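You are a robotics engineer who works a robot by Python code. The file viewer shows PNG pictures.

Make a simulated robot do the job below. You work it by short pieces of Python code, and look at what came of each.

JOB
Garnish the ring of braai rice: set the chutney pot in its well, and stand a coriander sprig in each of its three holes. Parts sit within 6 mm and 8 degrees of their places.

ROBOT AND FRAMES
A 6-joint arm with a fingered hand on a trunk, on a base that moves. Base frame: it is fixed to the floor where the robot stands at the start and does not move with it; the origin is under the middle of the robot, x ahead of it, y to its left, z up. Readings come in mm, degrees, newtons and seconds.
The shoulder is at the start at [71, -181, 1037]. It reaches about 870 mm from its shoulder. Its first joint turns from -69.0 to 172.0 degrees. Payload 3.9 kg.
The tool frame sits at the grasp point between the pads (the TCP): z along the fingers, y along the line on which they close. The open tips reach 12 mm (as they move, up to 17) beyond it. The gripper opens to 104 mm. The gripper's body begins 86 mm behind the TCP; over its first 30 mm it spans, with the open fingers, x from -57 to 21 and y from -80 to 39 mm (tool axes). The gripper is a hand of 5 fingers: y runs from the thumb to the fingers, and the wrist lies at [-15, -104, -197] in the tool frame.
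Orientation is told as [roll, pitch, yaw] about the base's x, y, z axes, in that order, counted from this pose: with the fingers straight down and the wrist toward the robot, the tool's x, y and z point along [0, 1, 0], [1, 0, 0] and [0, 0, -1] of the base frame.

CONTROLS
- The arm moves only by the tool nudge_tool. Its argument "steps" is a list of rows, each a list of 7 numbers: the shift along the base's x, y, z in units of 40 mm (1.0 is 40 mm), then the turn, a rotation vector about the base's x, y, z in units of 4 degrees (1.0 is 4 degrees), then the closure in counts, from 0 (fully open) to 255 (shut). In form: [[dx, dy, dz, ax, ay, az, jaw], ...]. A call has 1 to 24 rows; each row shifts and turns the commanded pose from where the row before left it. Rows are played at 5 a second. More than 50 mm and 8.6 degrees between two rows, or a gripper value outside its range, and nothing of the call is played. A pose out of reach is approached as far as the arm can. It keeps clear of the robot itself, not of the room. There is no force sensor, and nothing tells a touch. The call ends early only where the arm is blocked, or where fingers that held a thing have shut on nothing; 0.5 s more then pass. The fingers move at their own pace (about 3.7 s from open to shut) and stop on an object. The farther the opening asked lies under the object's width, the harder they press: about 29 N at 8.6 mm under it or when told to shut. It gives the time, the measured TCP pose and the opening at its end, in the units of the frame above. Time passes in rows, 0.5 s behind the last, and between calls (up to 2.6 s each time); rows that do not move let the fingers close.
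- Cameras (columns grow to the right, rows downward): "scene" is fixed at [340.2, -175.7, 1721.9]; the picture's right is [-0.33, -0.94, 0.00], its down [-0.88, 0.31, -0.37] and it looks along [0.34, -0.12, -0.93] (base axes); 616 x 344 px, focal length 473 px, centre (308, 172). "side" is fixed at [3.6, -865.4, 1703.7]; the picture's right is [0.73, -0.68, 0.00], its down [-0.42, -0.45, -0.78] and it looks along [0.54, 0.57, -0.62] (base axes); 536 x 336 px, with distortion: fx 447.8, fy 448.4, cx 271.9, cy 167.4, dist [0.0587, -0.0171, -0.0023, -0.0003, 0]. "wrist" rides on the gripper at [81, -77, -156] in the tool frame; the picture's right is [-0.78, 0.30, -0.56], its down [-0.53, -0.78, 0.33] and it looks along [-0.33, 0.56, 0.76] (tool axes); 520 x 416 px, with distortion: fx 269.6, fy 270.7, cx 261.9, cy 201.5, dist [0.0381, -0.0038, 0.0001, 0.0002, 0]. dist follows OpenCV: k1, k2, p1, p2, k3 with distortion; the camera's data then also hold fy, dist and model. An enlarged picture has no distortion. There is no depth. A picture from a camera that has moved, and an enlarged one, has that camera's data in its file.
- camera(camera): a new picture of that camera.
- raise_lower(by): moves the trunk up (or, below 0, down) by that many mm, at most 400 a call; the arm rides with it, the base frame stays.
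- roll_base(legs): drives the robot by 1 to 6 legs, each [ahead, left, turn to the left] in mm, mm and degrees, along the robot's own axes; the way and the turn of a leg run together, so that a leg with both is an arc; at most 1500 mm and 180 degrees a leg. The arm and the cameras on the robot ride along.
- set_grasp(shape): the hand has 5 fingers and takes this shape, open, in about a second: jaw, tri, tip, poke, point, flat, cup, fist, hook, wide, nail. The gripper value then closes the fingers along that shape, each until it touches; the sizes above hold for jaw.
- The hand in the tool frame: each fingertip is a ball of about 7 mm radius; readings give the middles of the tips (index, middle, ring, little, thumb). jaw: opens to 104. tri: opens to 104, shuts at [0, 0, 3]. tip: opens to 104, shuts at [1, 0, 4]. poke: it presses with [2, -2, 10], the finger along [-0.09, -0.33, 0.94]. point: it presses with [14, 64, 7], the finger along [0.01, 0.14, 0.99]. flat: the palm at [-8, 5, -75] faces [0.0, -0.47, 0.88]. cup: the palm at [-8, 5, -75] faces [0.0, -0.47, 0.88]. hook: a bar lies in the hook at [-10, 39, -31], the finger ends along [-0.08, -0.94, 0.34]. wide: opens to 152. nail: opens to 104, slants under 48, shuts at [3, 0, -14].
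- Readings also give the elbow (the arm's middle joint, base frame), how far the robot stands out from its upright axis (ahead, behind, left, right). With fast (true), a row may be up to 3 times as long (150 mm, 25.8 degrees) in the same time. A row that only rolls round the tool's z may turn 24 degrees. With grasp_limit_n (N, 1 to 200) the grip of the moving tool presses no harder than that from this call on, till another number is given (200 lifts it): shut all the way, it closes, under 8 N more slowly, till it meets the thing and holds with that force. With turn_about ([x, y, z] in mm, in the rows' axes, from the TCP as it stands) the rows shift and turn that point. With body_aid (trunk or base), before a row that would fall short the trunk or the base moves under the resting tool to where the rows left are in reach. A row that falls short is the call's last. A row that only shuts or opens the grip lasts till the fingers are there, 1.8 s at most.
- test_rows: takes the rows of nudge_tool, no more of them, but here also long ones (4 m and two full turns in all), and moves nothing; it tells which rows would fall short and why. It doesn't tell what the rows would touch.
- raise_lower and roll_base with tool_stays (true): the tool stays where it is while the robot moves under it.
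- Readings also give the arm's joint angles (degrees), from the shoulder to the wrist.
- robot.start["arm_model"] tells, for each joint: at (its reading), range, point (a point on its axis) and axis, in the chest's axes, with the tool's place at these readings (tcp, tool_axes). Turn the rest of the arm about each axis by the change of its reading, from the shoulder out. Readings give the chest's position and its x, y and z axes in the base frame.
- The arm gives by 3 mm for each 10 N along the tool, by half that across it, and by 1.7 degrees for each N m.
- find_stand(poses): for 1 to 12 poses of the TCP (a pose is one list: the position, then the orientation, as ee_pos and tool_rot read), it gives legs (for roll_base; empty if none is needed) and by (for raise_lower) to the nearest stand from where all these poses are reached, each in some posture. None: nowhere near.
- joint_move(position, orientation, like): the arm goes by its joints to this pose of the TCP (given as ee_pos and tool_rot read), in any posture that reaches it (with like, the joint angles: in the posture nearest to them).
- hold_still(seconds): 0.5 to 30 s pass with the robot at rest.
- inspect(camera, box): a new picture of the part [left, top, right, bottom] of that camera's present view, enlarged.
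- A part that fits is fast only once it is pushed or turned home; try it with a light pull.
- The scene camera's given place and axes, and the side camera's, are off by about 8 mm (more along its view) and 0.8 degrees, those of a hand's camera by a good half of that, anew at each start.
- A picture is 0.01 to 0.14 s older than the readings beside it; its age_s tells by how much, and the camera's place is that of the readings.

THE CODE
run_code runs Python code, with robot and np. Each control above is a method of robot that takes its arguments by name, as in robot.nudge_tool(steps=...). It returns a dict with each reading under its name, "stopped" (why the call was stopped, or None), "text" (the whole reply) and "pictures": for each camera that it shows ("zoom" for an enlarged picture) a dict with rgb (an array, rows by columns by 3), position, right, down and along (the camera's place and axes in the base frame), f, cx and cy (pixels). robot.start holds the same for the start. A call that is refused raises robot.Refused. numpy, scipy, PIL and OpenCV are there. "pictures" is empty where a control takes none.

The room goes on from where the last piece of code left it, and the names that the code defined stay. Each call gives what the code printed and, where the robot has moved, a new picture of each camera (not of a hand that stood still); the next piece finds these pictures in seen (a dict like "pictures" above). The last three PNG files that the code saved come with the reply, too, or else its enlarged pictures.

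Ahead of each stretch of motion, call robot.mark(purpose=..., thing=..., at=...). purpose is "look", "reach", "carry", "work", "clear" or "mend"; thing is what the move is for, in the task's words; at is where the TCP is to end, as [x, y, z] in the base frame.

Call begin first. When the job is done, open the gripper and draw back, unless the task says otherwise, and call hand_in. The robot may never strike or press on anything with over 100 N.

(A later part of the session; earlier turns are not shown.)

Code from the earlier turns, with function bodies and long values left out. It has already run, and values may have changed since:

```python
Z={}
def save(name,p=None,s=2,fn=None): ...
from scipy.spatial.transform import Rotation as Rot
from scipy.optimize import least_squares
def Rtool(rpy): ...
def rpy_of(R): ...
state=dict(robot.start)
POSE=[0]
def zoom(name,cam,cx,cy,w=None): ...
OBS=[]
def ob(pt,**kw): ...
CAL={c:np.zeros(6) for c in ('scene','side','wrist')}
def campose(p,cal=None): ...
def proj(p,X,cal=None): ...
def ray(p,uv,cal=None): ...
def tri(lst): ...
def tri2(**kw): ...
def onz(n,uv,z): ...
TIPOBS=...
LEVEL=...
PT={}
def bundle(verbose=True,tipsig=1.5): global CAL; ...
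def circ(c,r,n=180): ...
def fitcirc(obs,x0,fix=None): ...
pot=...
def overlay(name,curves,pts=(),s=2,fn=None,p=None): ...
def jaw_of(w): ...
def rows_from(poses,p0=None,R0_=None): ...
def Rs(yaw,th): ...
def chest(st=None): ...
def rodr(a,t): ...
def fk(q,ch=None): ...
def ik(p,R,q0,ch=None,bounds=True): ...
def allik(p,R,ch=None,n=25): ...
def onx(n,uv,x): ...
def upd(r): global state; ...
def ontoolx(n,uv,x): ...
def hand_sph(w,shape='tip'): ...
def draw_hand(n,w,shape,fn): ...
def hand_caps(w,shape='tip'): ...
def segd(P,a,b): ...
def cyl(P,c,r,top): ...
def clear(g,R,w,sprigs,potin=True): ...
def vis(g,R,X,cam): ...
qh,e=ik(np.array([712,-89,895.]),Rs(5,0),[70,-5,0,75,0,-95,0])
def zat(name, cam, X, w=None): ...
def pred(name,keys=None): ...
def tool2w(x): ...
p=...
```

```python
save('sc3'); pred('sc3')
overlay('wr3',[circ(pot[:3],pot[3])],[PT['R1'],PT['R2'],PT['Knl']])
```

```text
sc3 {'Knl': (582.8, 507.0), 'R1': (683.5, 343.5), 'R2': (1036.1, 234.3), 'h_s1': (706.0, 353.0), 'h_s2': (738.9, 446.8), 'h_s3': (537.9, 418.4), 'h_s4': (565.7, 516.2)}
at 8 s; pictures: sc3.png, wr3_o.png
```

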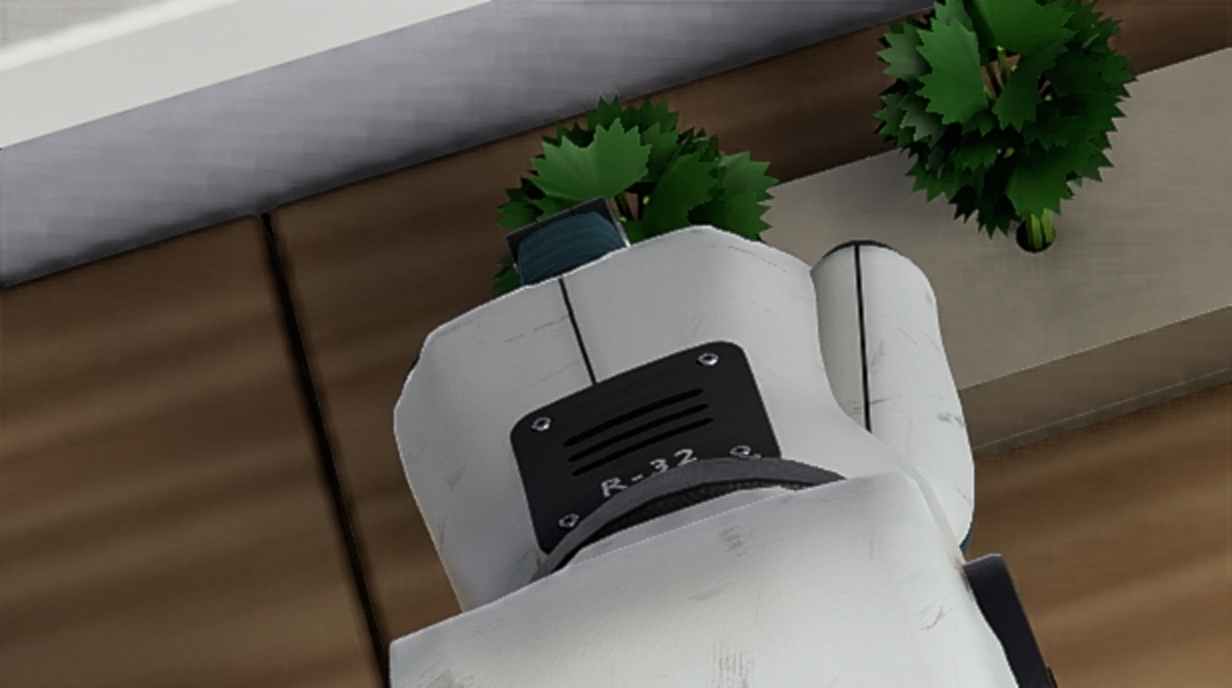

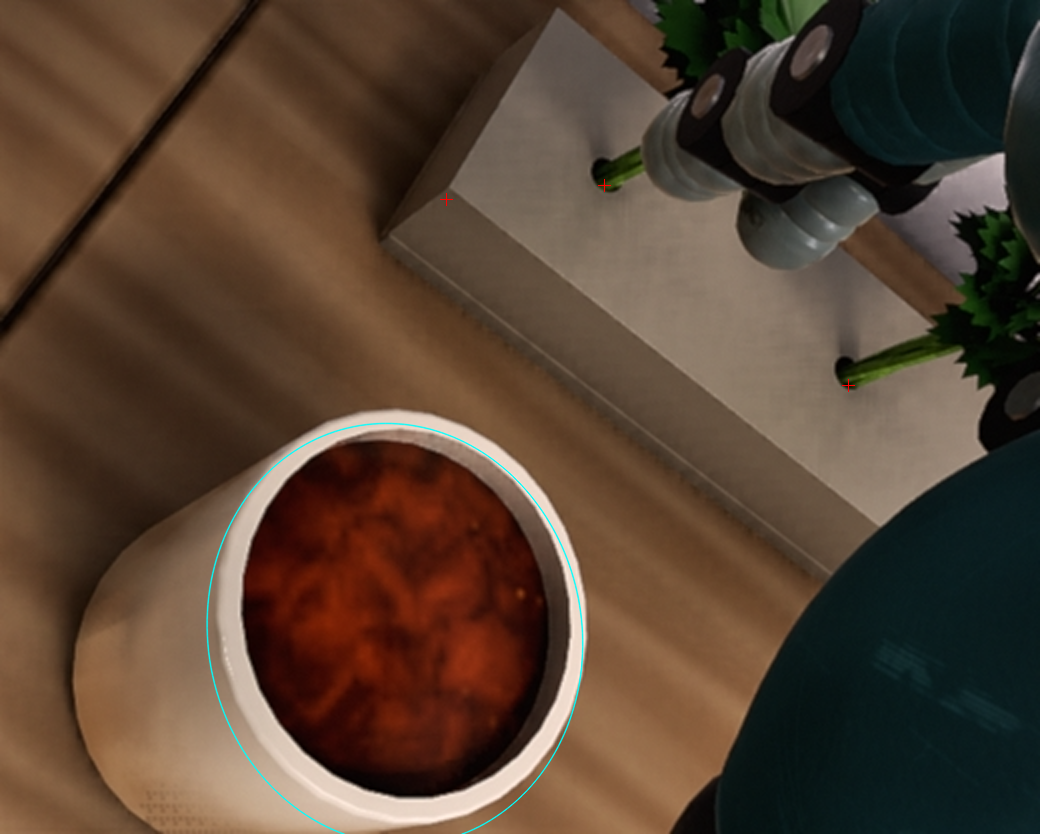

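```python
ob('Knl',wr3=(450,187),si3=(654.5,474.5)); ob('R1',wr3=(606,174.5)); ob('R2',wr3=(848,373),sc3=(1035,234)); ob('HA',wr3b=(813,517))
ob('Kfl',wr3=(558,8),wr_pot=(506,79)); PT['Kfl']=np.array([846,-70,813.]); LEVEL[1].append('Kfl')
ob('Kbl',wr3=(381,243),sc_pot=(493,303),si_pot=(491,367))
ob('h_s1',sc3=(708,358),si3=(567,131)); ob('h_s2',sc3=(742,452)); ob('h_s3',sc3=(541,425)); ob('h_s4',sc3=(569,521))
ob('h_w',si3=(369,80),si_w=(605,193)); PT['h_w']=np.array([-55,-104,-197.]); OBS.pop(); OBS.pop(); del PT['h_w']
TIPOBS.append(('si3',4,(369,508)))
CIRC={'pot':{'si_pot':[(220,356),(425,355),(322,292),(322,420)],'sc_pot':[(585,364),(477,468),(570,557),(683,450)],'wr_pot':[(180,144),(100,212),(330,397),(426,328),(300,176)],
  'wr3':[(395,409),(586,628),(412,825),(218,600),(500,448),(530,764)]}}
CP={'pot':pot.copy()}
MP=np.array([81,-77,-156.]); MR=np.array([[-77.68,29.75,-55.5],[-53.41,-77.82,33.03],[-33.36,55.3,76.36]]).T/100
u,s_,vt=np.linalg.svd(MR); MR=u@vt
REP={}
def fixw(p):
    if p['cam']=='wrist' and 'rep' not in p and 'ee' in p:
        R=np.array([p['right'],p['down'],p['along']]).T; u,s,vt=np.linalg.svd(R); R=u@vt
        p['rep']=(p['position'].copy(),R)
        Rc=p['Rt']@MR; p['position']=p['ee']+p['Rt']@MP; p['right'],p['down'],p['along']=Rc.T
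        REP[p['pose']]=(p['rep'][0]-p['position'],Rot.from_matrix(R@Rc.T).as_rotvec(degrees=True),p['Rt']@MP)
for p in Z.values(): fixw(p)
_zoom2=zoom
def zoom(name,cam,cx,cy,w=None):
    p=_zoom2(name,cam,cx,cy,w); fixw(p); return p
def bundle(verbose=True,tipsig=1.0):
    names=sorted(set(o[0] for o in OBS)); names=[n for n in names if sum(o[0]==n for o in OBS)>=2]
    X0=[]
    for n in names:
        if n in PT: X0.append(PT[n]); continue
        l=[(o[1],o[2]) for o in OBS if o[0]==n]
        if n.startswith('h_'):
            p=Z[l[0][0]]; l=[a for a in l if Z[a[0]]['pose']==p['pose']]; X0.append((tri(l)-p['ee'])@p['Rt'])
        else: X0.append(tri(l))
    cams=['scene','side','wrist']; pics=sorted(set([o[1] for o in OBS]+[t[0] for t in TIPOBS]+[k for c in CIRC.values() for k in c]))
    poses=sorted(set(Z[k]['pose'] for k in pics)); cn=list(CIRC); N=len(names); M=len(poses)
    x0=np.concatenate([CAL[c] for c in cams]+X0+[DP.get(k,np.zeros(6)) for k in poses]+[CP[c] for c in cn])
    base={k:campose(Z[k],{c:np.zeros(6) for c in cams}) for k in pics}
    def unpack(x):
        o=18+3*N
        return {c:x[6*i:6*i+6] for i,c in enumerate(cams)},{n:x[18+3*i:21+3*i] for i,n in enumerate(names)},{k:x[o+6*i:o+6+6*i] for i,k in enumerate(poses)},{c:x[o+6*M+4*i:o+6*M+4*i+4] for i,c in enumerate(cn)}
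    grp={k:[o for o in OBS if o[1]==k and o[0] in names] for k in pics}
    G={k:(np.array([names.index(o[0]) for o in l],int),np.array([o[0].startswith('h_') for o in l],bool),np.array([o[2] for o in l])) for k,l in grp.items() if l}
    def f(x,det=False):
        cal,P,D,Cc=unpack(x); r=[]; dd=[]; XA=x[18:18+3*N].reshape(-1,3)
        DRm=Rot.from_rotvec(np.radians([D[k][3:] for k in poses])).as_matrix(); DR=dict(zip(poses,DRm))
        CR=dict(zip(cams,Rot.from_rotvec(np.radians([cal[c][3:] for c in cams])).as_matrix()))
        cp={};tp={}
        for k in pics:
            p=Z[k]; c,R=base[k]; c=c+R@cal[p['cam']][:3]; R=R@CR[p['cam']]; d_=D[p['pose']]; dR=DR[p['pose']]
            if p['cam']=='wrist': c=p['ee']+d_[:3]+dR@(c-p['ee']); R=dR@R
            cp[k]=(c,R); tp[k]=(p['ee']+d_[:3],dR@p['Rt'])
        def err(k,X,uv):
            p=Z[k]; c,R=cp[k]; q=(X-c)@R
            return q[...,:2]-(uv-[p['cx'],p['cy']])/p['f']*q[...,2:3]
        for k,(ix,hm,uv) in G.items():
            X=XA[ix].copy(); X[hm]=tp[k][0]+X[hm]@tp[k][1].T
            e=err(k,X,uv); r.append(e.ravel()/0.3)
            if det: dd+=[(names[i],k,a) for i,a in zip(ix,e)]
        for k,i,uv in TIPOBS:
            e=err(k,tp[k][0]+tp[k][1]@Z[k]['tips'][i],np.array(uv)/2); r.append(e/tipsig); dd.append(('tip%d'%i,k,e))
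        for cname,oo in CIRC.items():
            xx=Cc[cname]
            for k,pts in oo.items():
                p=Z[k]; c,R=cp[k]; uv=np.array(pts)/2; d=np.c_[(uv-[p['cx'],p['cy']])/p['f'],np.ones(len(uv))]@R.T
                Q=c+d*((xx[2]-c[2])/d[:,2])[:,None]; e=np.linalg.norm(Q[:,:2]-xx[:2],axis=1)-xx[3]; r.append(e/0.35); dd.append((cname,k,e))
        for g in LEVEL:
            z=np.array([P[n][2] for n in g if n in P]); r.append((z-z.mean())/0.2)
        for c in cams: r.append(cal[c]/(np.array([5,5,9,.5,.5,.5])*(0.55 if c=='wrist' else 1)))
        for k in D:
            r.append(D[k]/np.array([.6,.6,.6,.12,.12,.12]))
            if k in REP:
                dp,dr,arm=REP[k]; r.append((D[k][:3]+DR[k]@arm-arm-dp)/1.0); r.append((D[k][3:]-dr)/0.2)
        return dd if det else np.concatenate(r)
    s=least_squares(f,x0,loss='soft_l1',f_scale=2,max_nfev=25)
    cal,P,D,Cc=unpack(s.x); CAL.update(cal); PT.update(P); DP.update(D); CP.update(Cc)
    sd=np.sqrt(np.diag(np.linalg.pinv(s.jac.T@s.jac)))
    if verbose:
        print('cost',s.cost)
        for i,c in enumerate(cams): print(c,cal[c],sd[6*i:6*i+6])
        for i,n in enumerate(names):
            if verbose==2 or n[0] in 'HRKh': print(n,P[n],sd[18+3*i:21+3*i])
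        for k in D: print('pose',k,D[k],'rep',*(REP[k][:2] if k in REP else ()))
        print(Cc)
        for n,k,e in f(s.x,True):
            if np.abs(e).max()>0.7: print('res',n,k,e)
DP={}
_campose=campose
def campose(p,cal=None):
    c,R=_campose(p,cal)
    if cal is None and p['cam']=='wrist' and p.get('pose') in DP:
        d=DP[p['pose']]; dR=Rot.from_rotvec(np.radians(d[3:])).as_matrix(); c=p['ee']+d[:3]+dR@(c-p['ee']); R=dR@R
    return c,R
import time; t=time.time(); bundle(); print(time.time()-t)
```

```text
cost 41.9966034477803
scene [-4.15 -0.5   3.71 -0.04  0.16  0.12] [1.38 1.31 1.23 0.1  0.08 0.09]
side [ 1.59 -5.14 -6.84  0.18 -0.16  0.05] [1.4  1.25 1.83 0.06 0.07 0.1 ]
wrist [ 2.28 -0.58  1.89 -0.08  0.09  0.11] [0.63 0.64 0.77 0.11 0.1  0.1 ]
HA [ 699.99 -296.28  833.78] [0.84 0.67 0.89]
HB [ 614.81 -246.61  833.78] [0.75 0.62 0.89]
HC [ 614.41 -345.32  833.74] [0.79 0.65 0.89]
Kb [ 797.44 -378.89  782.98] [1.04 0.78 1.1 ]
Kbl [798.29 -69.97 783.49] [0.99 0.77 1.14]
Kfl [847.78 -69.5  811.94] [1.05 0.81 1.02]
Kfr [ 846.35 -379.15  811.94] [1.04 0.82 1.02]
Knl [798.   -69.41 812.  ] [0.93 0.76 1.  ]
Knr [ 796.78 -378.86  811.81] [0.98 0.78 1.01]
R1 [822.92 -94.23 811.86] [0.95 0.77 1.01]
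R2 [ 822.71 -159.37  811.93] [0.92 0.75 1.01]
R3 [ 822.34 -224.36  811.92] [0.95 0.76 1.01]
R4 [ 821.97 -289.25  811.92] [0.96 0.76 1.01]
R5 [ 821.83 -354.28  812.  ] [0.99 0.79 1.02]
h_s1 [ -25.79    0.85 -116.34] [0.58 0.6  0.73]
h_s2 [ -25.84  -23.83 -134.51] [0.59 0.61 0.77]
h_s3 [  -1.27    0.84 -116.52] [0.59 0.61 0.77]
h_s4 [  -1.41  -23.83 -134.84] [0.62 0.63 0.95]
pose 0 [-0.55  0.13  0.41 -0.02 -0.02  0.04] rep [-1.93  1.    0.23] [ 0.    0.07 -0.  ]
pose 2 [-0.01 -0.13 -0.79  0.04 -0.01 -0.03] rep [-0.56 -0.74 -0.86] [ 0.04  0.01 -0.02]
pose 3 [-0.42  0.24 -0.09 -0.06 -0.06 -0.01] rep [-1.37  0.93 -0.92] [-0.13 -0.17  0.03]
{'pot': array([715.47, -87.47, 845.3 ,  27.94])}
res tip1 si_h [ 1.42 -0.54]
res tip3 si_h [-1.06 -0.31]
res tip1 wr_t [ 0.31 -0.97]
res tip1 si2 [-0.96  0.68]
res tip4 si3 [-0.06  0.9 ]
1.9594736099243164
at 8 s; pictures: none, as the robot has not moved
```

```python
C=(PT['HA']+PT['HB']+PT['HC'])/3
print(C,fitcirc({'sc_ring':[(296,375),(933,365),(615,672)],'si_ring':[(210,340),(853,360),(530,601)],'wr_ring':[(194,360),(600,733)]},[C[0],C[1],790,90]))
CMD={'p':np.array([712,-89,895.]),'R':Rs(5,0),'j':0.}
def ease(s): return s*s*(3-2*s)
def slerp(A,B,s): return Rot.from_rotvec(Rot.from_matrix(B@A.T).as_rotvec()*s).as_matrix()@A
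def line(p,R=None,j=None,n=4,frm=None,e=True):
    p0,Q0,j0=(CMD['p'],CMD['R'],CMD['j']) if frm is None else frm
    R=Q0 if R is None else R; j=j0 if j is None else j; p=np.array(p,float); out=[]
    for i in range(1,n+1):
        s=ease(i/n) if e else i/n; out.append((p0+(p-p0)*s,slerp(Q0,R,s),j0+(j-j0)*i/n))
    return out
def play(poses,test=True,**kw):
    rows=rows_from(poses)
    if test:
        t=robot.test_rows(steps=rows)['text']
        if not t.startswith('every row'): print('NOT PLAYED',t); return None
    r=robot.nudge_tool(steps=rows,**kw); CMD.update(p=poses[-1][0].copy(),R=poses[-1][1].copy(),j=poses[-1][2]); upd(r)
    print('stopped',r['stopped'],'cmd',CMD['p'],rpy_of(CMD['R']),'err',np.array(r['ee_pos'])-CMD['p'],Rot.from_matrix(Rtool(r['tool_rot'])@CMD['R'].T).as_rotvec(degrees=True))
    return r
robot.mark(purpose='reach',thing='chutney pot',at=[716,-87,846])
r=play(line([716.1,-87.1,846],j=jaw_of(70),n=6))
zoom('wr4','wrist',255,270,200); overlay('wr4',[circ(CP['pot'][:3],CP['pot'][3])],[tool2w(t) for t in state['fingertips']])
zat('si4','side',tool2w([0,0,0]),90); overlay('si4',[],[tool2w(t) for t in state['fingertips']])
print([tool2w(t)-CP['pot'][:3] for t in state['fingertips']])
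```

```text
[ 643.07 -296.07  833.76] (array([ 643.26, -296.07,  791.52,   91.81]), array([-0.58, -0.42, -0.  ,  0.29,  0.47, -0.11,  0.29,  0.05]))
clock: 9.8
ee_pos: [715.7, -87.3, 846.6]
tool_rot: [-0.1, -0.1, 4.8]
opening: 70.9
shape: tri
fingertips: [[8.8, 44.1, 5.0], [-9.4, 42.9, 4.0], [-24.9, -7.4, -55.0], [-36.1, -8.2, -61.8], [-0.2, -42.8, 2.7]]
joint angles: [65.6, -4.6, 0.0, 82.5, -1.9, -97.3, -3.0]
elbow: [369.3, -52.2, 854.9]
joints allow a turn about the tool's z of: [100.0, -80.0]
trunk travel left (down, up): [-156.0, 301.0]
robot x, y, heading: [20.5, 100.9, 0.2]
stands out: [769.0, 302.0, 284.0, 285.0]
chest position: [55.5, 98.1, 1044.7]
chest axes: [[0.9713, 0.0024, -0.2377], [-0.0015, 1.0, 0.0039], [0.2377, -0.0034, 0.9713]]
stopped None cmd [716.1 -87.1 846. ] [0. 0. 5.] err [-0.4 -0.2  0.6] [-0.09 -0.11 -0.2 ]
[array([43.45, 12.62, -3.64]), array([43.77, -5.61, -2.61]), array([ -5.17, -25.17,  56.33]), array([ -5.04, -36.39,  63.15]), array([-42.4 ,  -3.61,  -1.47])]
at 10 s; pictures: scene, wrist, side, wr4_o.png, si4_o.png
```

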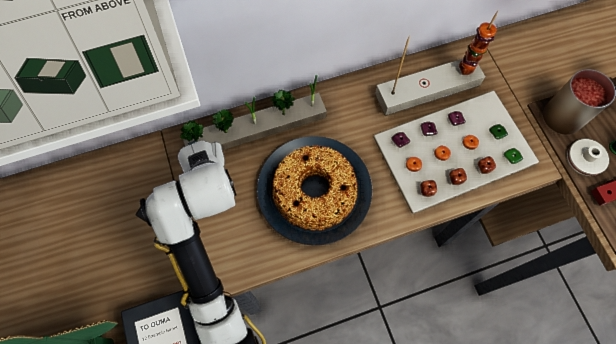

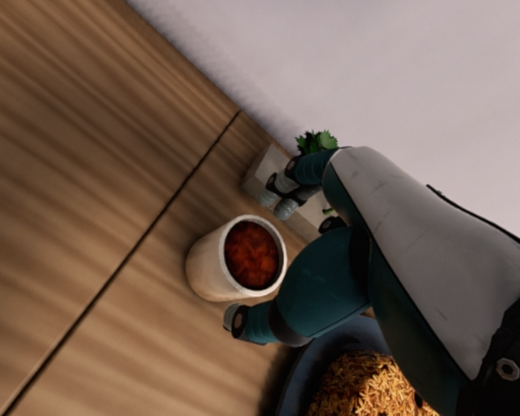

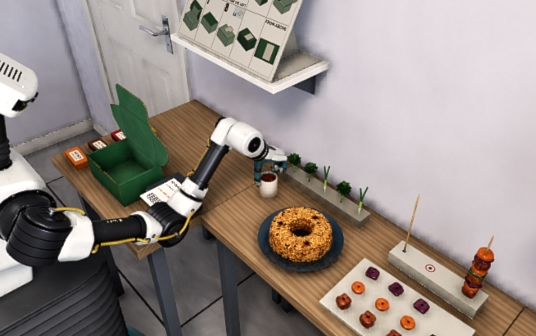

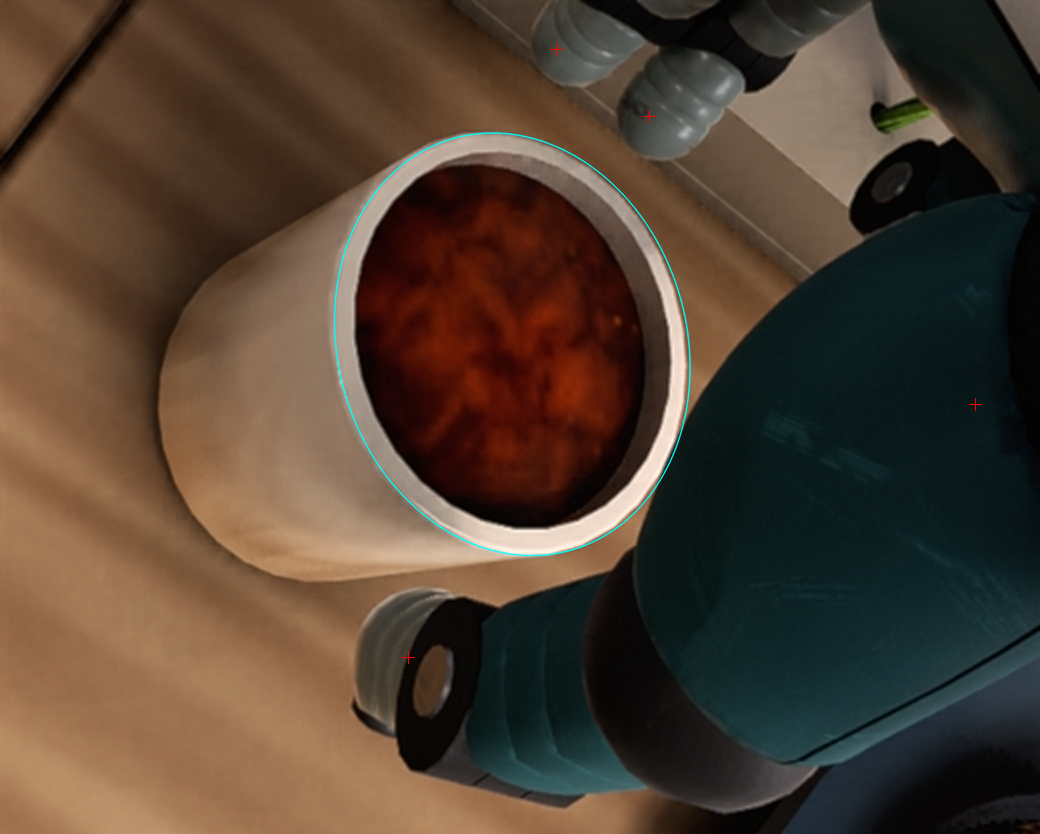

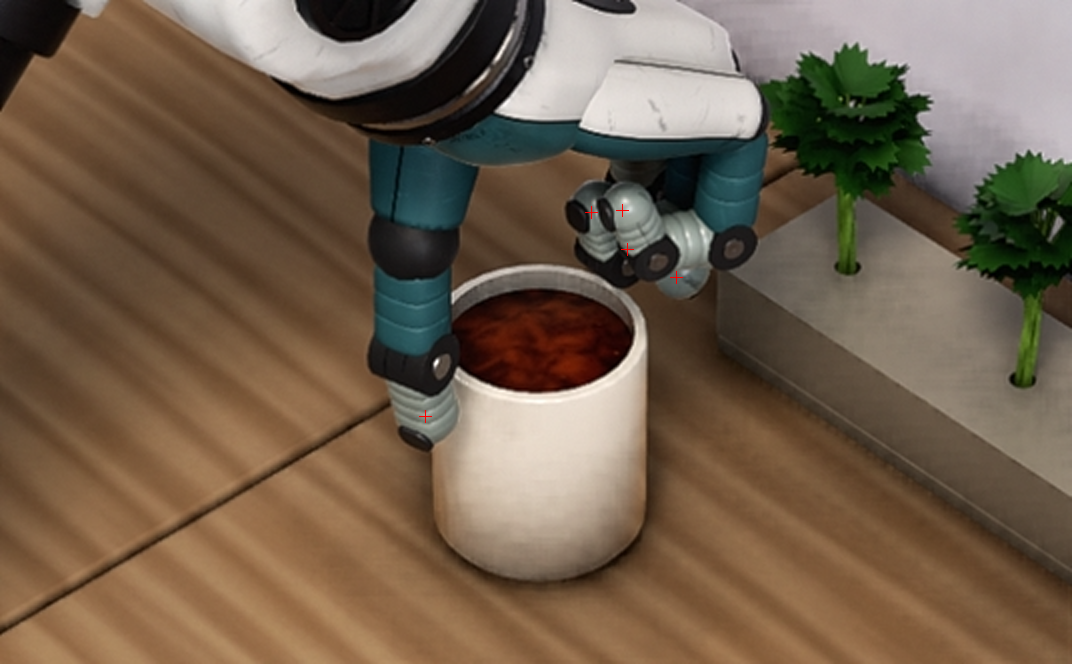

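```python
robot.mark(purpose='reach',thing='chutney pot',at=[716,-87,839])
ps=line([716.1,-87.1,838.8],j=jaw_of(64),n=2)
ps+=[(ps[-1][0],ps[-1][1],jaw_of(44))]*2
r=play(ps,grasp_limit_n=12)
zoom('wr5','wrist',255,270,200); overlay('wr5',[circ(CP['pot'][:3],CP['pot'][3])],[tool2w(t) for t in state['fingertips']])
zat('si5','side',tool2w([0,0,0]),90); overlay('si5',[circ(CP['pot'][:3],CP['pot'][3]),circ(CP['pot'][:3]-[0,0,60.7],27.5)],[tool2w(t) for t in state['fingertips']])
print([tool2w(t)-CP['pot'][:3] for t in state['fingertips']])
```

```text
clock: 12.0
ee_pos: [715.6, -85.3, 838.9]
tool_rot: [0.1, -0.1, 5.1]
opening: 47.6
shape: tri
fingertips: [[8.6, 30.3, 4.3], [-9.6, 31.4, 4.3], [-25.3, -7.4, -62.1], [-36.0, -8.0, -66.5], [1.6, -32.8, 3.4]]
joint angles: [64.8, -4.3, 0.0, 82.1, -1.2, -96.3, -3.0]
elbow: [368.4, -53.4, 853.6]
joints allow a turn about the tool's z of: [100.0, -80.0]
trunk travel left (down, up): [-156.0, 301.0]
robot x, y, heading: [20.5, 101.0, 0.2]
stands out: [762.0, 302.0, 284.0, 284.0]
chest position: [54.4, 101.4, 1046.3]
chest axes: [[0.9718, 0.0019, -0.236], [-0.0018, 1.0, 0.0009], [0.236, -0.0004, 0.9718]]
stopped None cmd [716.1 -87.1 838.8] [0. 0. 5.] err [-0.5  1.8  0.1] [ 0.11 -0.09  0.1 ]
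[array([ 29.55,  13.44, -10.63]), array([ 32.26,  -4.59, -10.66]), array([ -5.09, -23.8 ,  55.64]), array([ -4.75, -34.52,  60.03]), array([-32.68,   0.86,  -9.85])]
at 12 s; pictures: scene, wrist, side, wr5_o.png, si5_o.png
```

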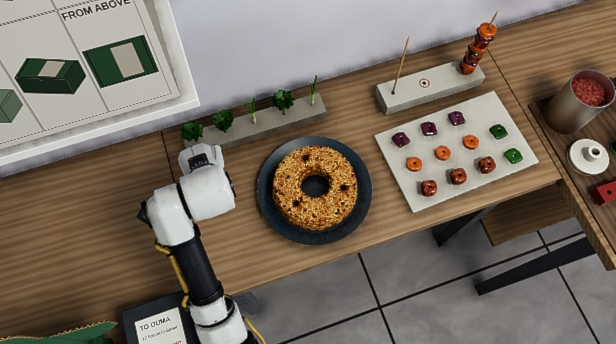

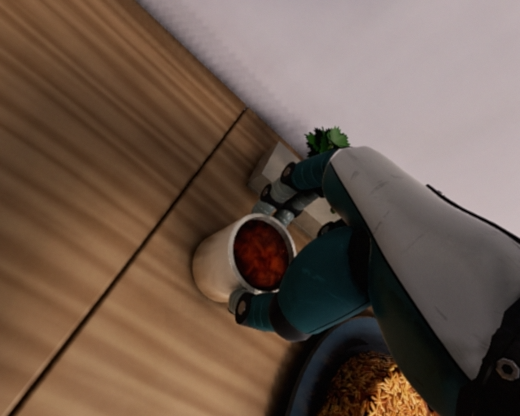

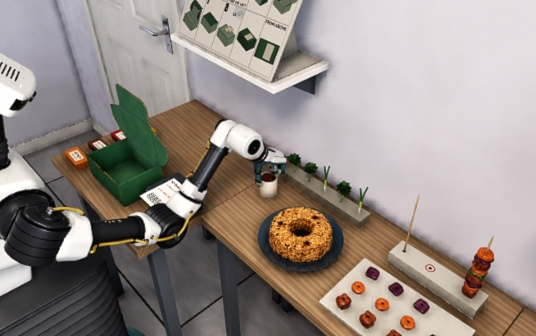

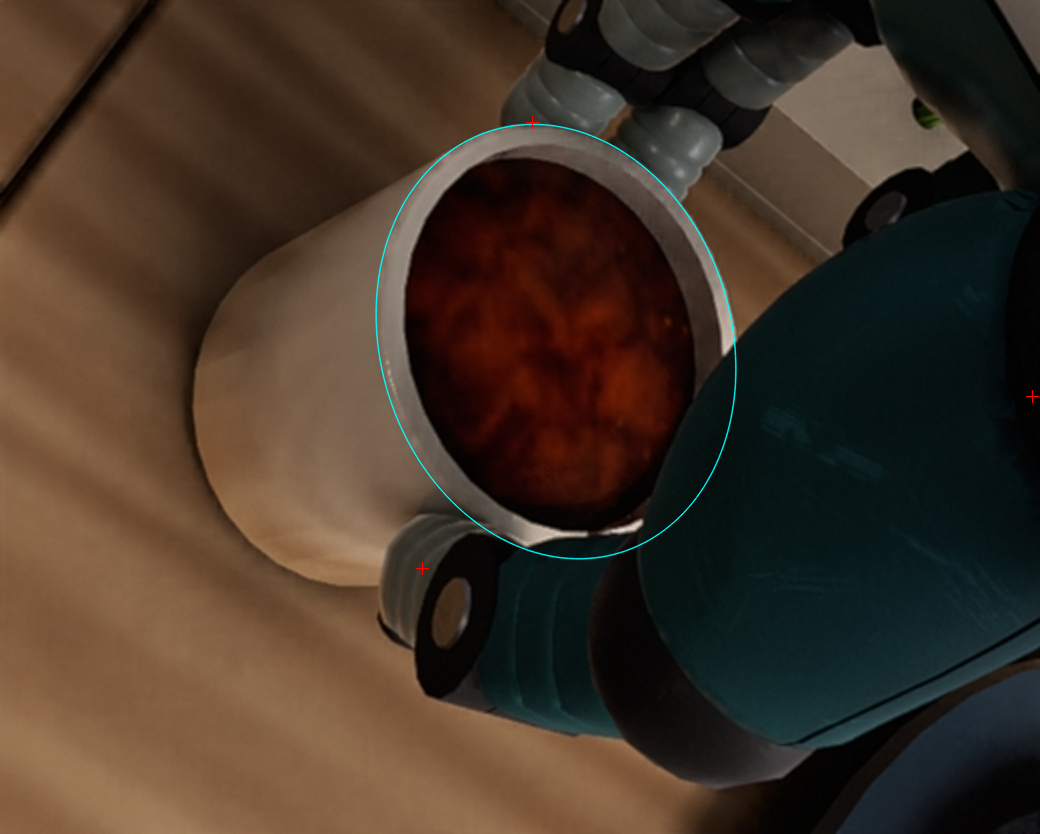

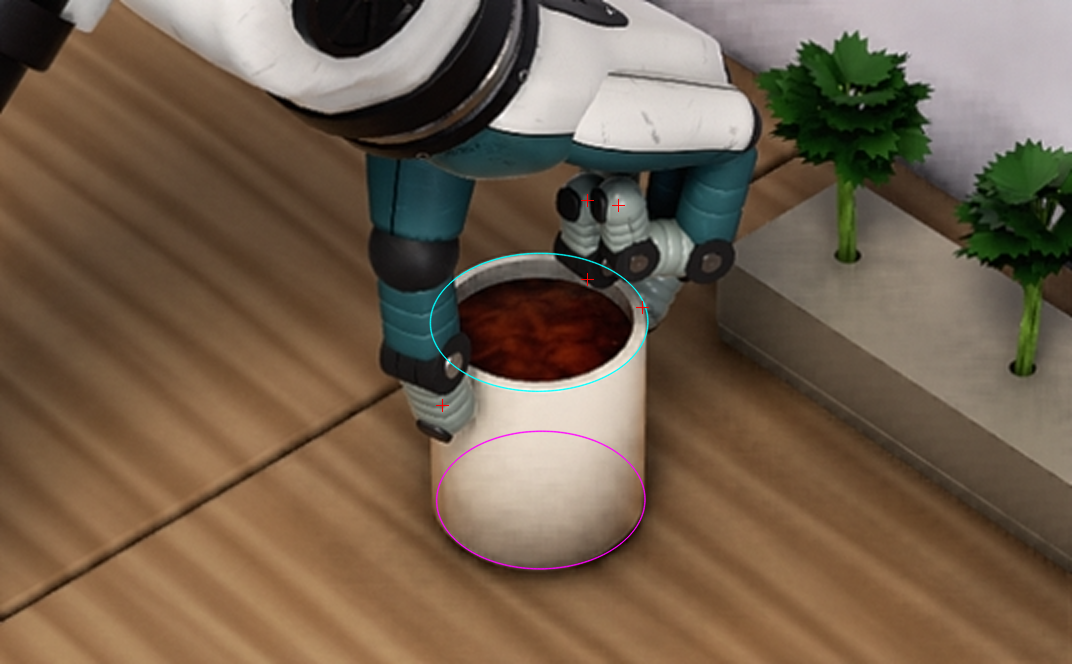

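```python
from scipy.interpolate import splprep, splev
def curve(ctrl,R=None,j=None,n=12,frm=None,rwin=(0,1),jwin=(0,1)):
    # clamped B-spline through control polygon, eased by arc length
    from scipy.interpolate import BSpline
    p0,Q0,j0=(CMD['p'],CMD['R'],CMD['j']) if frm is None else frm
    R=Q0 if R is None else R; j=j0 if j is None else j
    P=np.array([p0]+[np.array(c,float) for c in ctrl]); k=min(2,len(P)-1)
    kn=np.r_[[0]*k,np.linspace(0,1,len(P)-k+1),[1]*k]; X=BSpline(kn,P,k)(np.linspace(0,1,600))
    L=np.r_[0,np.cumsum(np.linalg.norm(np.diff(X,axis=0),axis=1))]; out=[]
    for i in range(1,n+1):
        s=ease(i/n); p=np.array([np.interp(s*L[-1],L,X[:,a]) for a in range(3)])
        sr=float(np.clip((s-rwin[0])/(rwin[1]-rwin[0]),0,1)); sj=float(np.clip((s-jwin[0])/(jwin[1]-jwin[0]),0,1))
        out.append((p,slerp(Q0,R,sr),j0+(j-j0)*sj))
    return out
CMD['j']=jaw_of(40)
tgt=np.array([C[0]+0.6,C[1]+0.3,899.])
ps=curve([[716,-87,906],[C[0]+10,C[1]+30,908],tgt],n=14)
print(np.array([p[0] for p in ps]))
robot.mark(purpose='carry',thing='chutney pot',at=[float(C[0]),float(C[1]),848])
r=play(ps,grasp_limit_n=12)
if r:
    zoom('wr6','wrist',225,275,240); save('wr6'); pred('wr6')
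    zat('si6','side',[C[0],C[1],865],110); save('si6'); pred('si6')
    zat('sc6','scene',tool2w([-15,10,-60]),150); save('sc6'); pred('sc6')
```

```text
[[ 716.07  -87.17  842.58]
 [ 715.68  -88.21  853.09]
 [ 714.04  -92.78  868.55]
 [ 709.93 -104.38  885.14]
 [ 703.11 -123.73  897.72]
 [ 694.65 -147.77  904.59]
 [ 685.54 -173.68  906.95]
 [ 676.41 -199.71  907.09]
 [ 667.7  -224.69  906.7 ]
 [ 659.81 -247.53  905.73]
 [ 653.12 -267.15  904.13]
 [ 648.   -282.43  902.04]
 [ 644.78 -292.29  899.97]
 [ 643.67 -295.77  899.  ]]
clock: 15.3
ee_pos: [646.0, -295.9, 898.7]
tool_rot: [0.0, -0.1, 5.0]
opening: 47.8
shape: tri
fingertips: [[8.6, 30.3, 4.3], [-9.6, 31.4, 4.3], [-24.9, -3.5, -64.8], [-37.0, -4.6, -71.3], [-0.1, -34.1, 2.6]]
joint angles: [63.4, 30.7, 0.0, 93.0, 33.9, -105.2, -1.7]
elbow: [325.6, -246.2, 878.6]
joints allow a turn about the tool's z of: [90.0, -50.0]
trunk travel left (down, up): [-156.0, 301.0]
robot x, y, heading: [20.5, 101.0, 0.2]
stands out: [690.0, 302.0, 284.0, 460.0]
chest position: [55.9, 98.5, 1045.1]
chest axes: [[0.9713, 0.0025, -0.2377], [-0.0017, 1.0, 0.0034], [0.2377, -0.0029, 0.9713]]
stopped None cmd [ 643.67 -295.77  899.  ] [0. 0. 5.] err [ 2.33 -0.13 -0.3 ] [ 0.01 -0.1   0.  ]
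wr6 {'HA': (591.6, 179.6), 'HB': (172.5, 391.2), 'HC': (607.9, 657.6), 'Kb': (827.8, 141.1), 'Kfr': (927.1, 5.1), 'Knr': (888.0, 114.0), 'R5': (854.4, 9.0)}
si6 {'HA': (673.3, 312.7), 'HB': (340.8, 367.7), 'HC': (592.7, 558.4), 'R3': (763.9, 58.4), 'R4': (921.6, 160.3)}
sc6 {'HA': (490.4, 416.5), 'HC': (799.0, 660.2), 'Kb': (657.5, 85.5), 'Knr': (662.3, 36.2), 'R3': (76.2, 129.2), 'R4': (311.3, 56.9), 'Snl': (1163.0, 5.9), 'h_s1': (691.2, 244.1), 'h_s2': (750.5, 307.9), 'h_s3': (580.7, 289.9), 'h_s4': (637.1, 355.0)}
at 15 s; pictures: scene, wrist, side, wr6.png, si6.png, sc6.png
```

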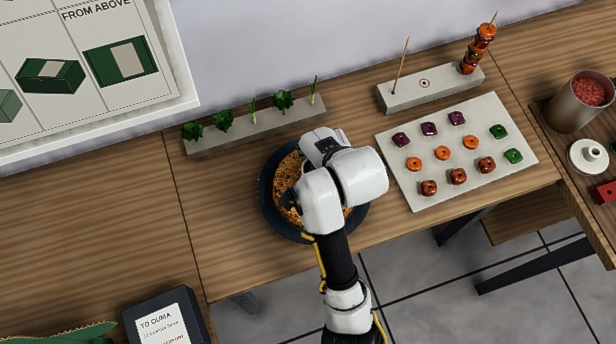

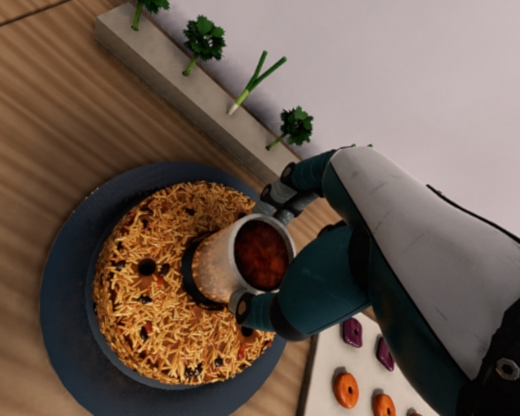

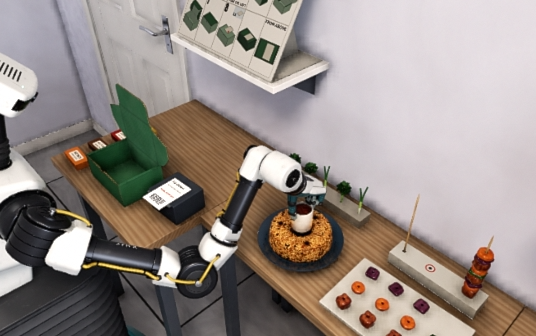

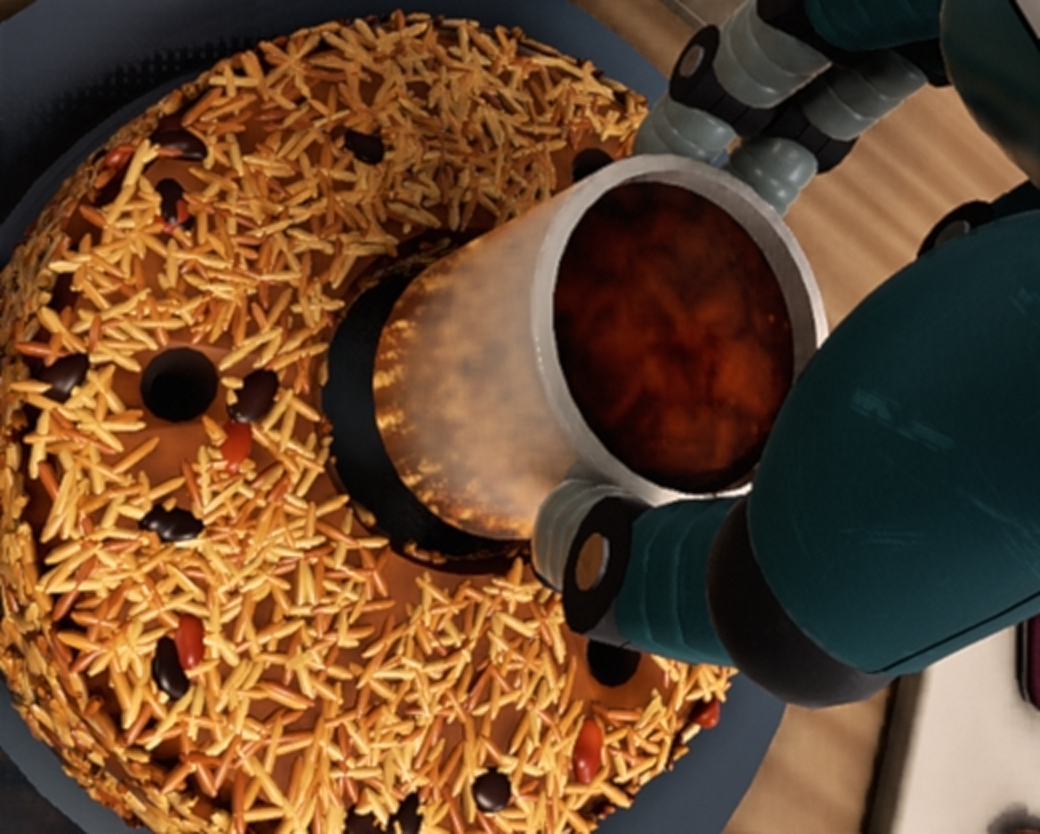

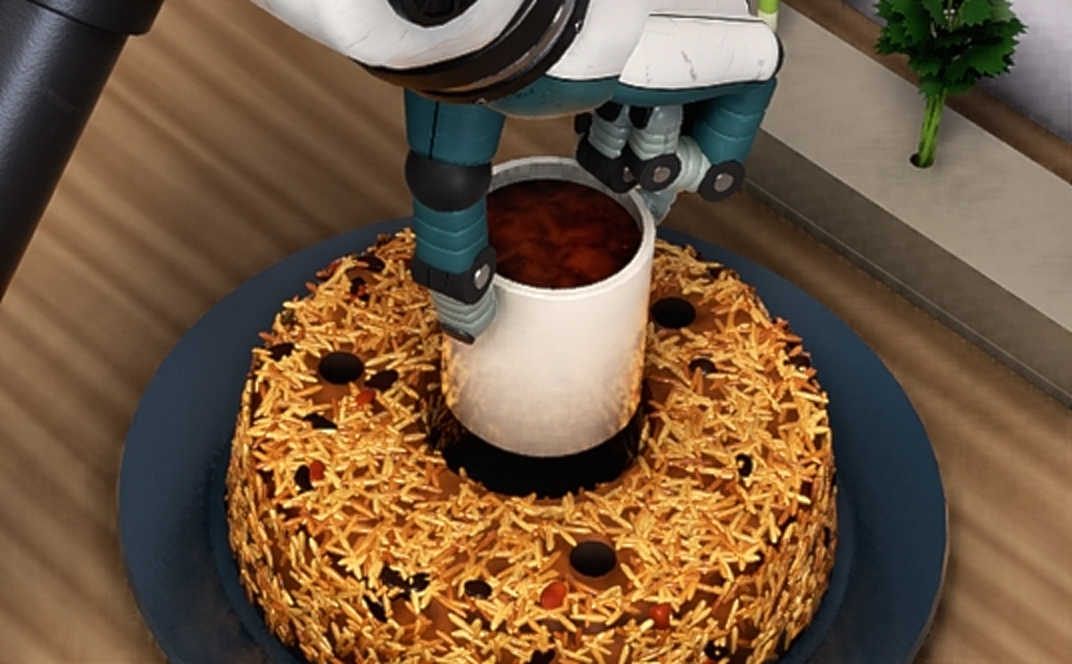

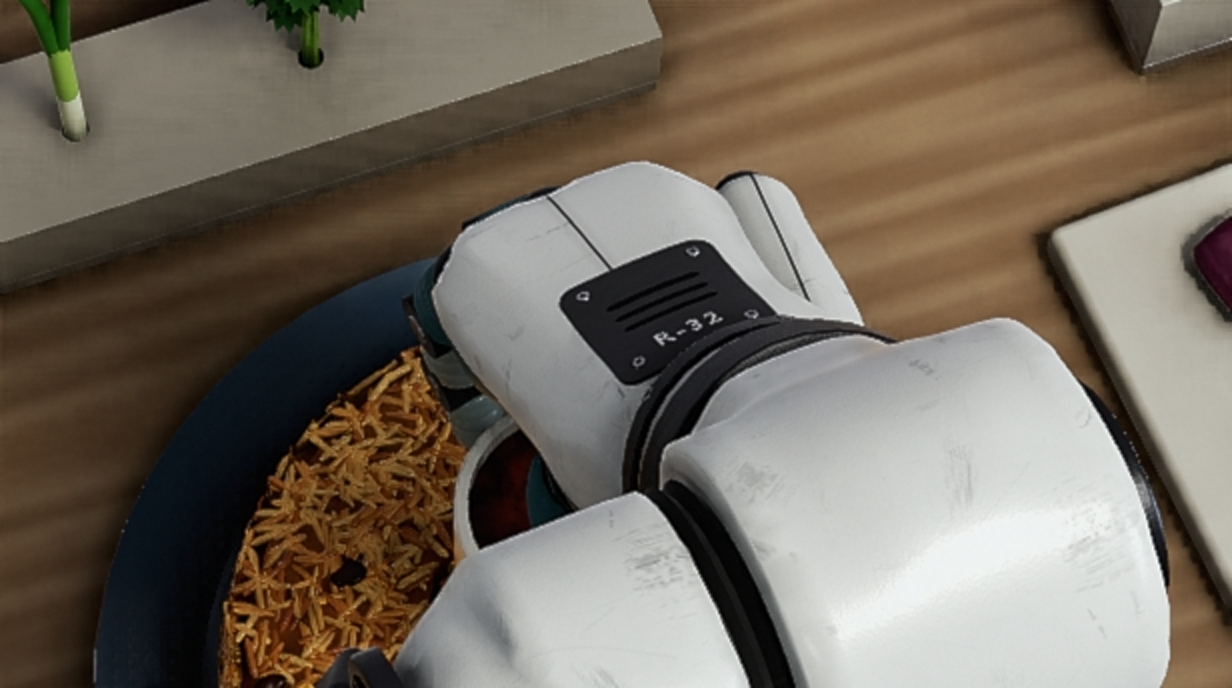

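```python
zoom('wr6b','wrist',195,90,220); save('wr6b'); pred('wr6b')
zoom('wr6c','wrist',365,365,110); save('wr6c'); pred('wr6c')
```

```text
wr6b {'Knl': (58.1, 87.3), 'O1a': (844.5, 237.0), 'O1b': (938.7, 266.3), 'R1': (233.5, 134.9), 'R2': (467.2, 341.1), 'R3': (674.2, 524.6), 'R4': (859.5, 688.8), 'Kfl': (207.8, 14.9), 'Kbl': (49.2, 191.6)}
wr6c {'A1': (374.6, 668.4), 'P1': (439.7, 126.3), 'P2': (756.2, 330.5), 'P3': (1039.7, 507.6)}
at 15 s; pictures: wr6b.png, wr6c.png
```

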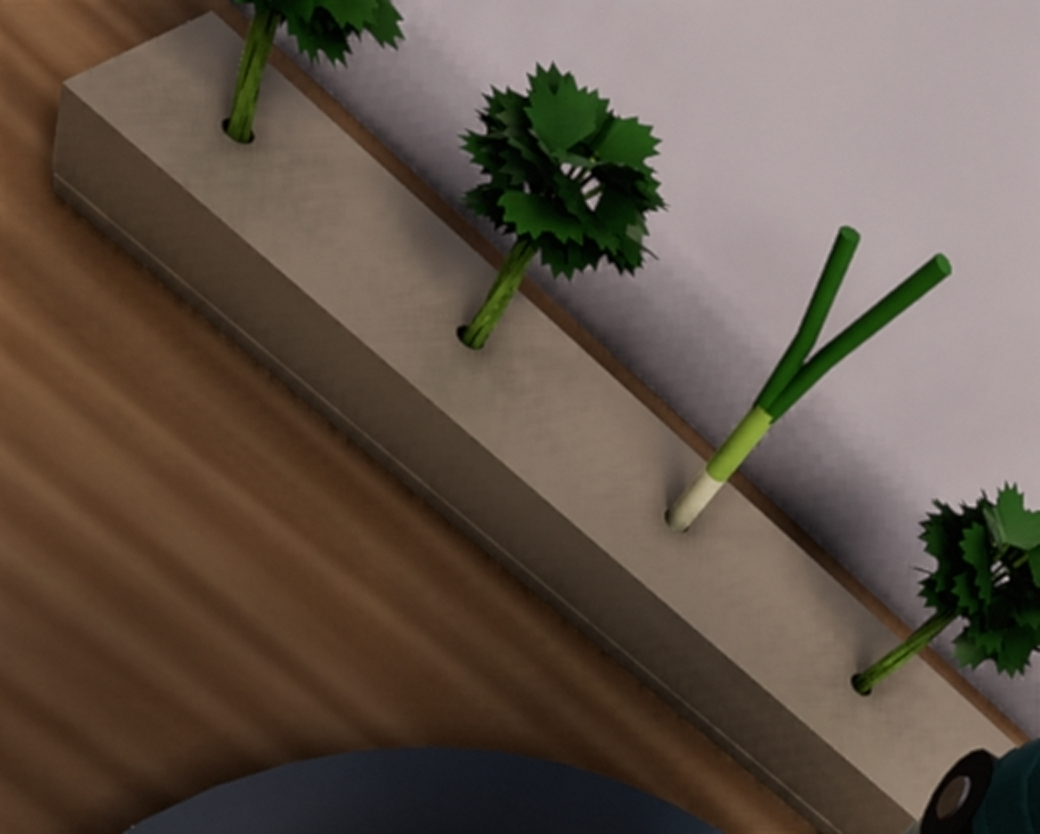

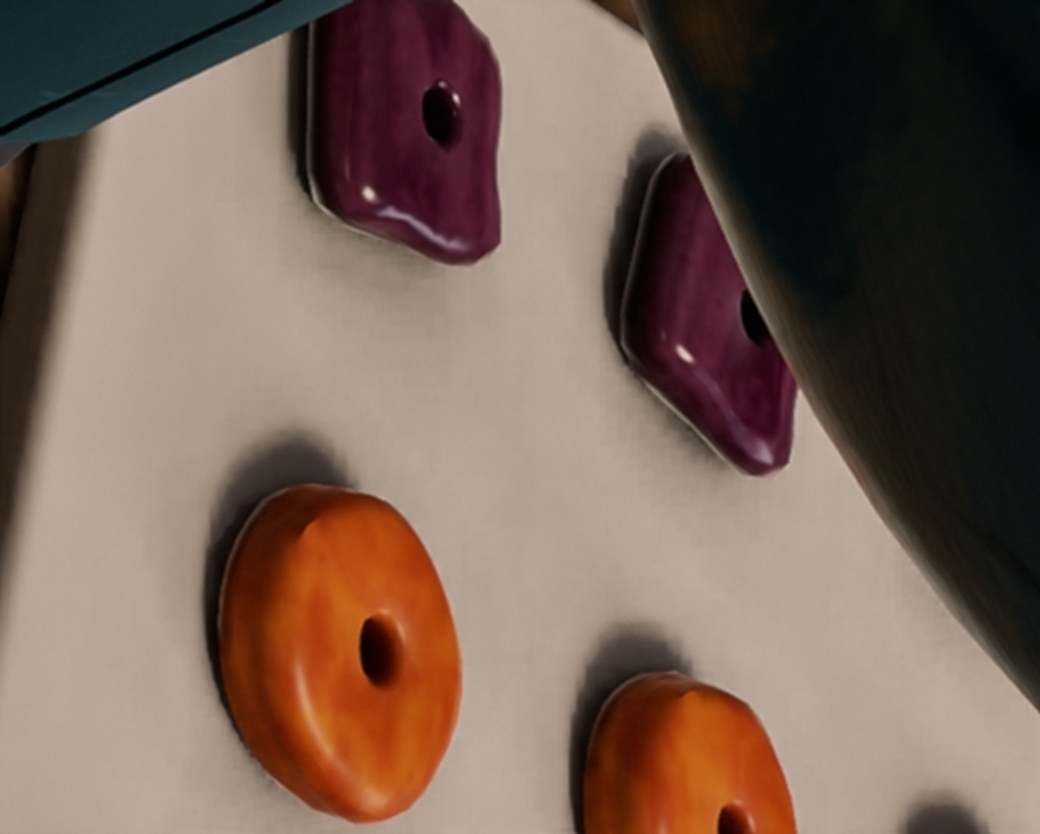

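```python
ob('Knl',wr6b=(63,82)); ob('O1a',wr6b=(849,233)); ob('O1b',wr6b=(943,263)); ob('R1',wr6b=(238,130)); ob('R2',wr6b=(471,337)); ob('R3',wr6b=(678,520)); ob('R4',wr6b=(862.5,684.5)); ob('Kfl',wr6b=(212,10))
ob('HB',wr6=(179.5,385)); ob('HC',wr6=(614,654)); ob('A1',wr6c=(382,652)); ob('P1',wr6c=(443,114))
ob('h_s1',sc6=(693,251)); ob('h_s2',sc6=(752,314)); ob('h_s3',sc6=(583,296)); ob('h_s4',sc6=(639,361))
bundle()
C=(PT['HA']+PT['HB']+PT['HC'])/3
rim,res=fitcirc({'si6':[(656,228),(548,156),(552,298),(620,279)],'wr6':[(655,154),(532,305),(828,335),(770,207),(575,183)],'sc6':[(454,505),(478,440)]},[C[0],C[1],905,28],fix={3:27.9}); print('rim',rim,res)
bot,res=fitcirc({'si6':[(542,456),(480,440),(605,441)],'wr6':[(373,385),(500,540),(410,490),(392,310)]},[C[0],C[1],845,27.4],fix={3:27.4,2:rim[2]-60.7}); print('bot',bot,res)
print('C',C,'true TCP',np.array(state['ee_pos'])+DP[POSE[0]][:3],'cmd',CMD['p'])
cv=[circ(rim[:3],rim[3]),circ(bot[:3],bot[3]),circ([C[0],C[1],bot[2]],bot[3])]
overlay('si6',cv); overlay('wr6',cv)
```

```text
cost 47.48014349741054
scene [-3.39  0.01  3.39  0.01  0.12  0.1 ] [1.27 1.21 1.18 0.09 0.07 0.08]
side [ 1.5  -4.96 -7.15  0.2  -0.15  0.01] [1.34 1.24 1.69 0.06 0.07 0.09]
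wrist [ 2.04 -0.56  1.77 -0.07  0.14  0.11] [0.61 0.6  0.74 0.1  0.09 0.09]
HA [ 700.26 -296.33  834.24] [0.75 0.61 0.79]
HB [ 615.05 -246.7   834.22] [0.68 0.57 0.79]
HC [ 614.55 -345.45  834.25] [0.71 0.59 0.79]
Kb [ 797.87 -378.94  783.46] [0.94 0.69 0.97]
Kbl [798.6  -69.96 783.9 ] [0.9  0.7  1.02]
Kfl [848.11 -69.5  812.42] [0.93 0.73 0.88]
Kfr [ 846.79 -379.18  812.42] [0.93 0.71 0.88]
Knl [798.27 -69.42 812.45] [0.83 0.69 0.87]
Knr [ 797.19 -378.9   812.28] [0.88 0.69 0.88]
R1 [823.23 -94.23 812.33] [0.85 0.69 0.87]
R2 [ 823.03 -159.38  812.38] [0.82 0.67 0.87]
R3 [ 822.72 -224.36  812.39] [0.84 0.67 0.88]
R4 [ 822.36 -289.26  812.39] [0.85 0.67 0.87]
R5 [ 822.24 -354.31  812.47] [0.89 0.69 0.88]
h_s1 [ -26.02    0.6  -116.61] [0.53 0.57 0.7 ]
h_s2 [ -26.08  -24.05 -134.8 ] [0.54 0.58 0.73]
h_s3 [  -1.53    0.59 -116.83] [0.54 0.58 0.73]
h_s4 [  -1.67  -24.07 -135.16] [0.56 0.6  0.88]
pose 0 [-0.41  0.11  0.43 -0.01 -0.04  0.06] rep [-1.93  1.    0.23] [ 0.    0.07 -0.  ]
pose 2 [ 0.06 -0.19 -0.74  0.05 -0.03 -0.01] rep [-0.56 -0.74 -0.86] [ 0.04  0.01 -0.02]
pose 3 [-0.16  0.28  0.16 -0.1  -0.1  -0.01] rep [-1.37  0.93 -0.92] [-0.13 -0.17  0.03]
pose 6 [-0.99  0.16 -0.26 -0.03  0.01 -0.02] rep [-1.86  0.54  0.03] [-0.05 -0.09  0.03]
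{'pot': array([715.75, -87.47, 845.61,  27.95])}
res tip1 si_h [ 1.4  -0.53]
res tip3 si_h [-1.07 -0.29]
res tip1 wr_t [ 0.32 -0.95]
res tip1 si2 [-0.97  0.72]
res tip4 si3 [-0.06  0.92]
res pot wr3 [-0.03  0.11  0.19 -0.39 -0.07 -0.71]
rim [ 644.08 -297.55  905.86   27.89] [ 0.47 -0.23  0.25 -0.75 -0.07 -0.62 -0.06 -0.19  0.64 -0.03 -0.25 -0.08]
bot [ 643.41 -297.29  845.15   27.4 ] [-0.04  0.22  0.06 -0.08  0.16 -0.32  0.3   0.03 -0.01]
C [ 643.28 -296.16  834.24] true TCP [ 645.01 -295.74  898.44] cmd [ 643.67 -295.77  899.  ]
at 15 s; pictures: si6_o.png, wr6_o.png
```

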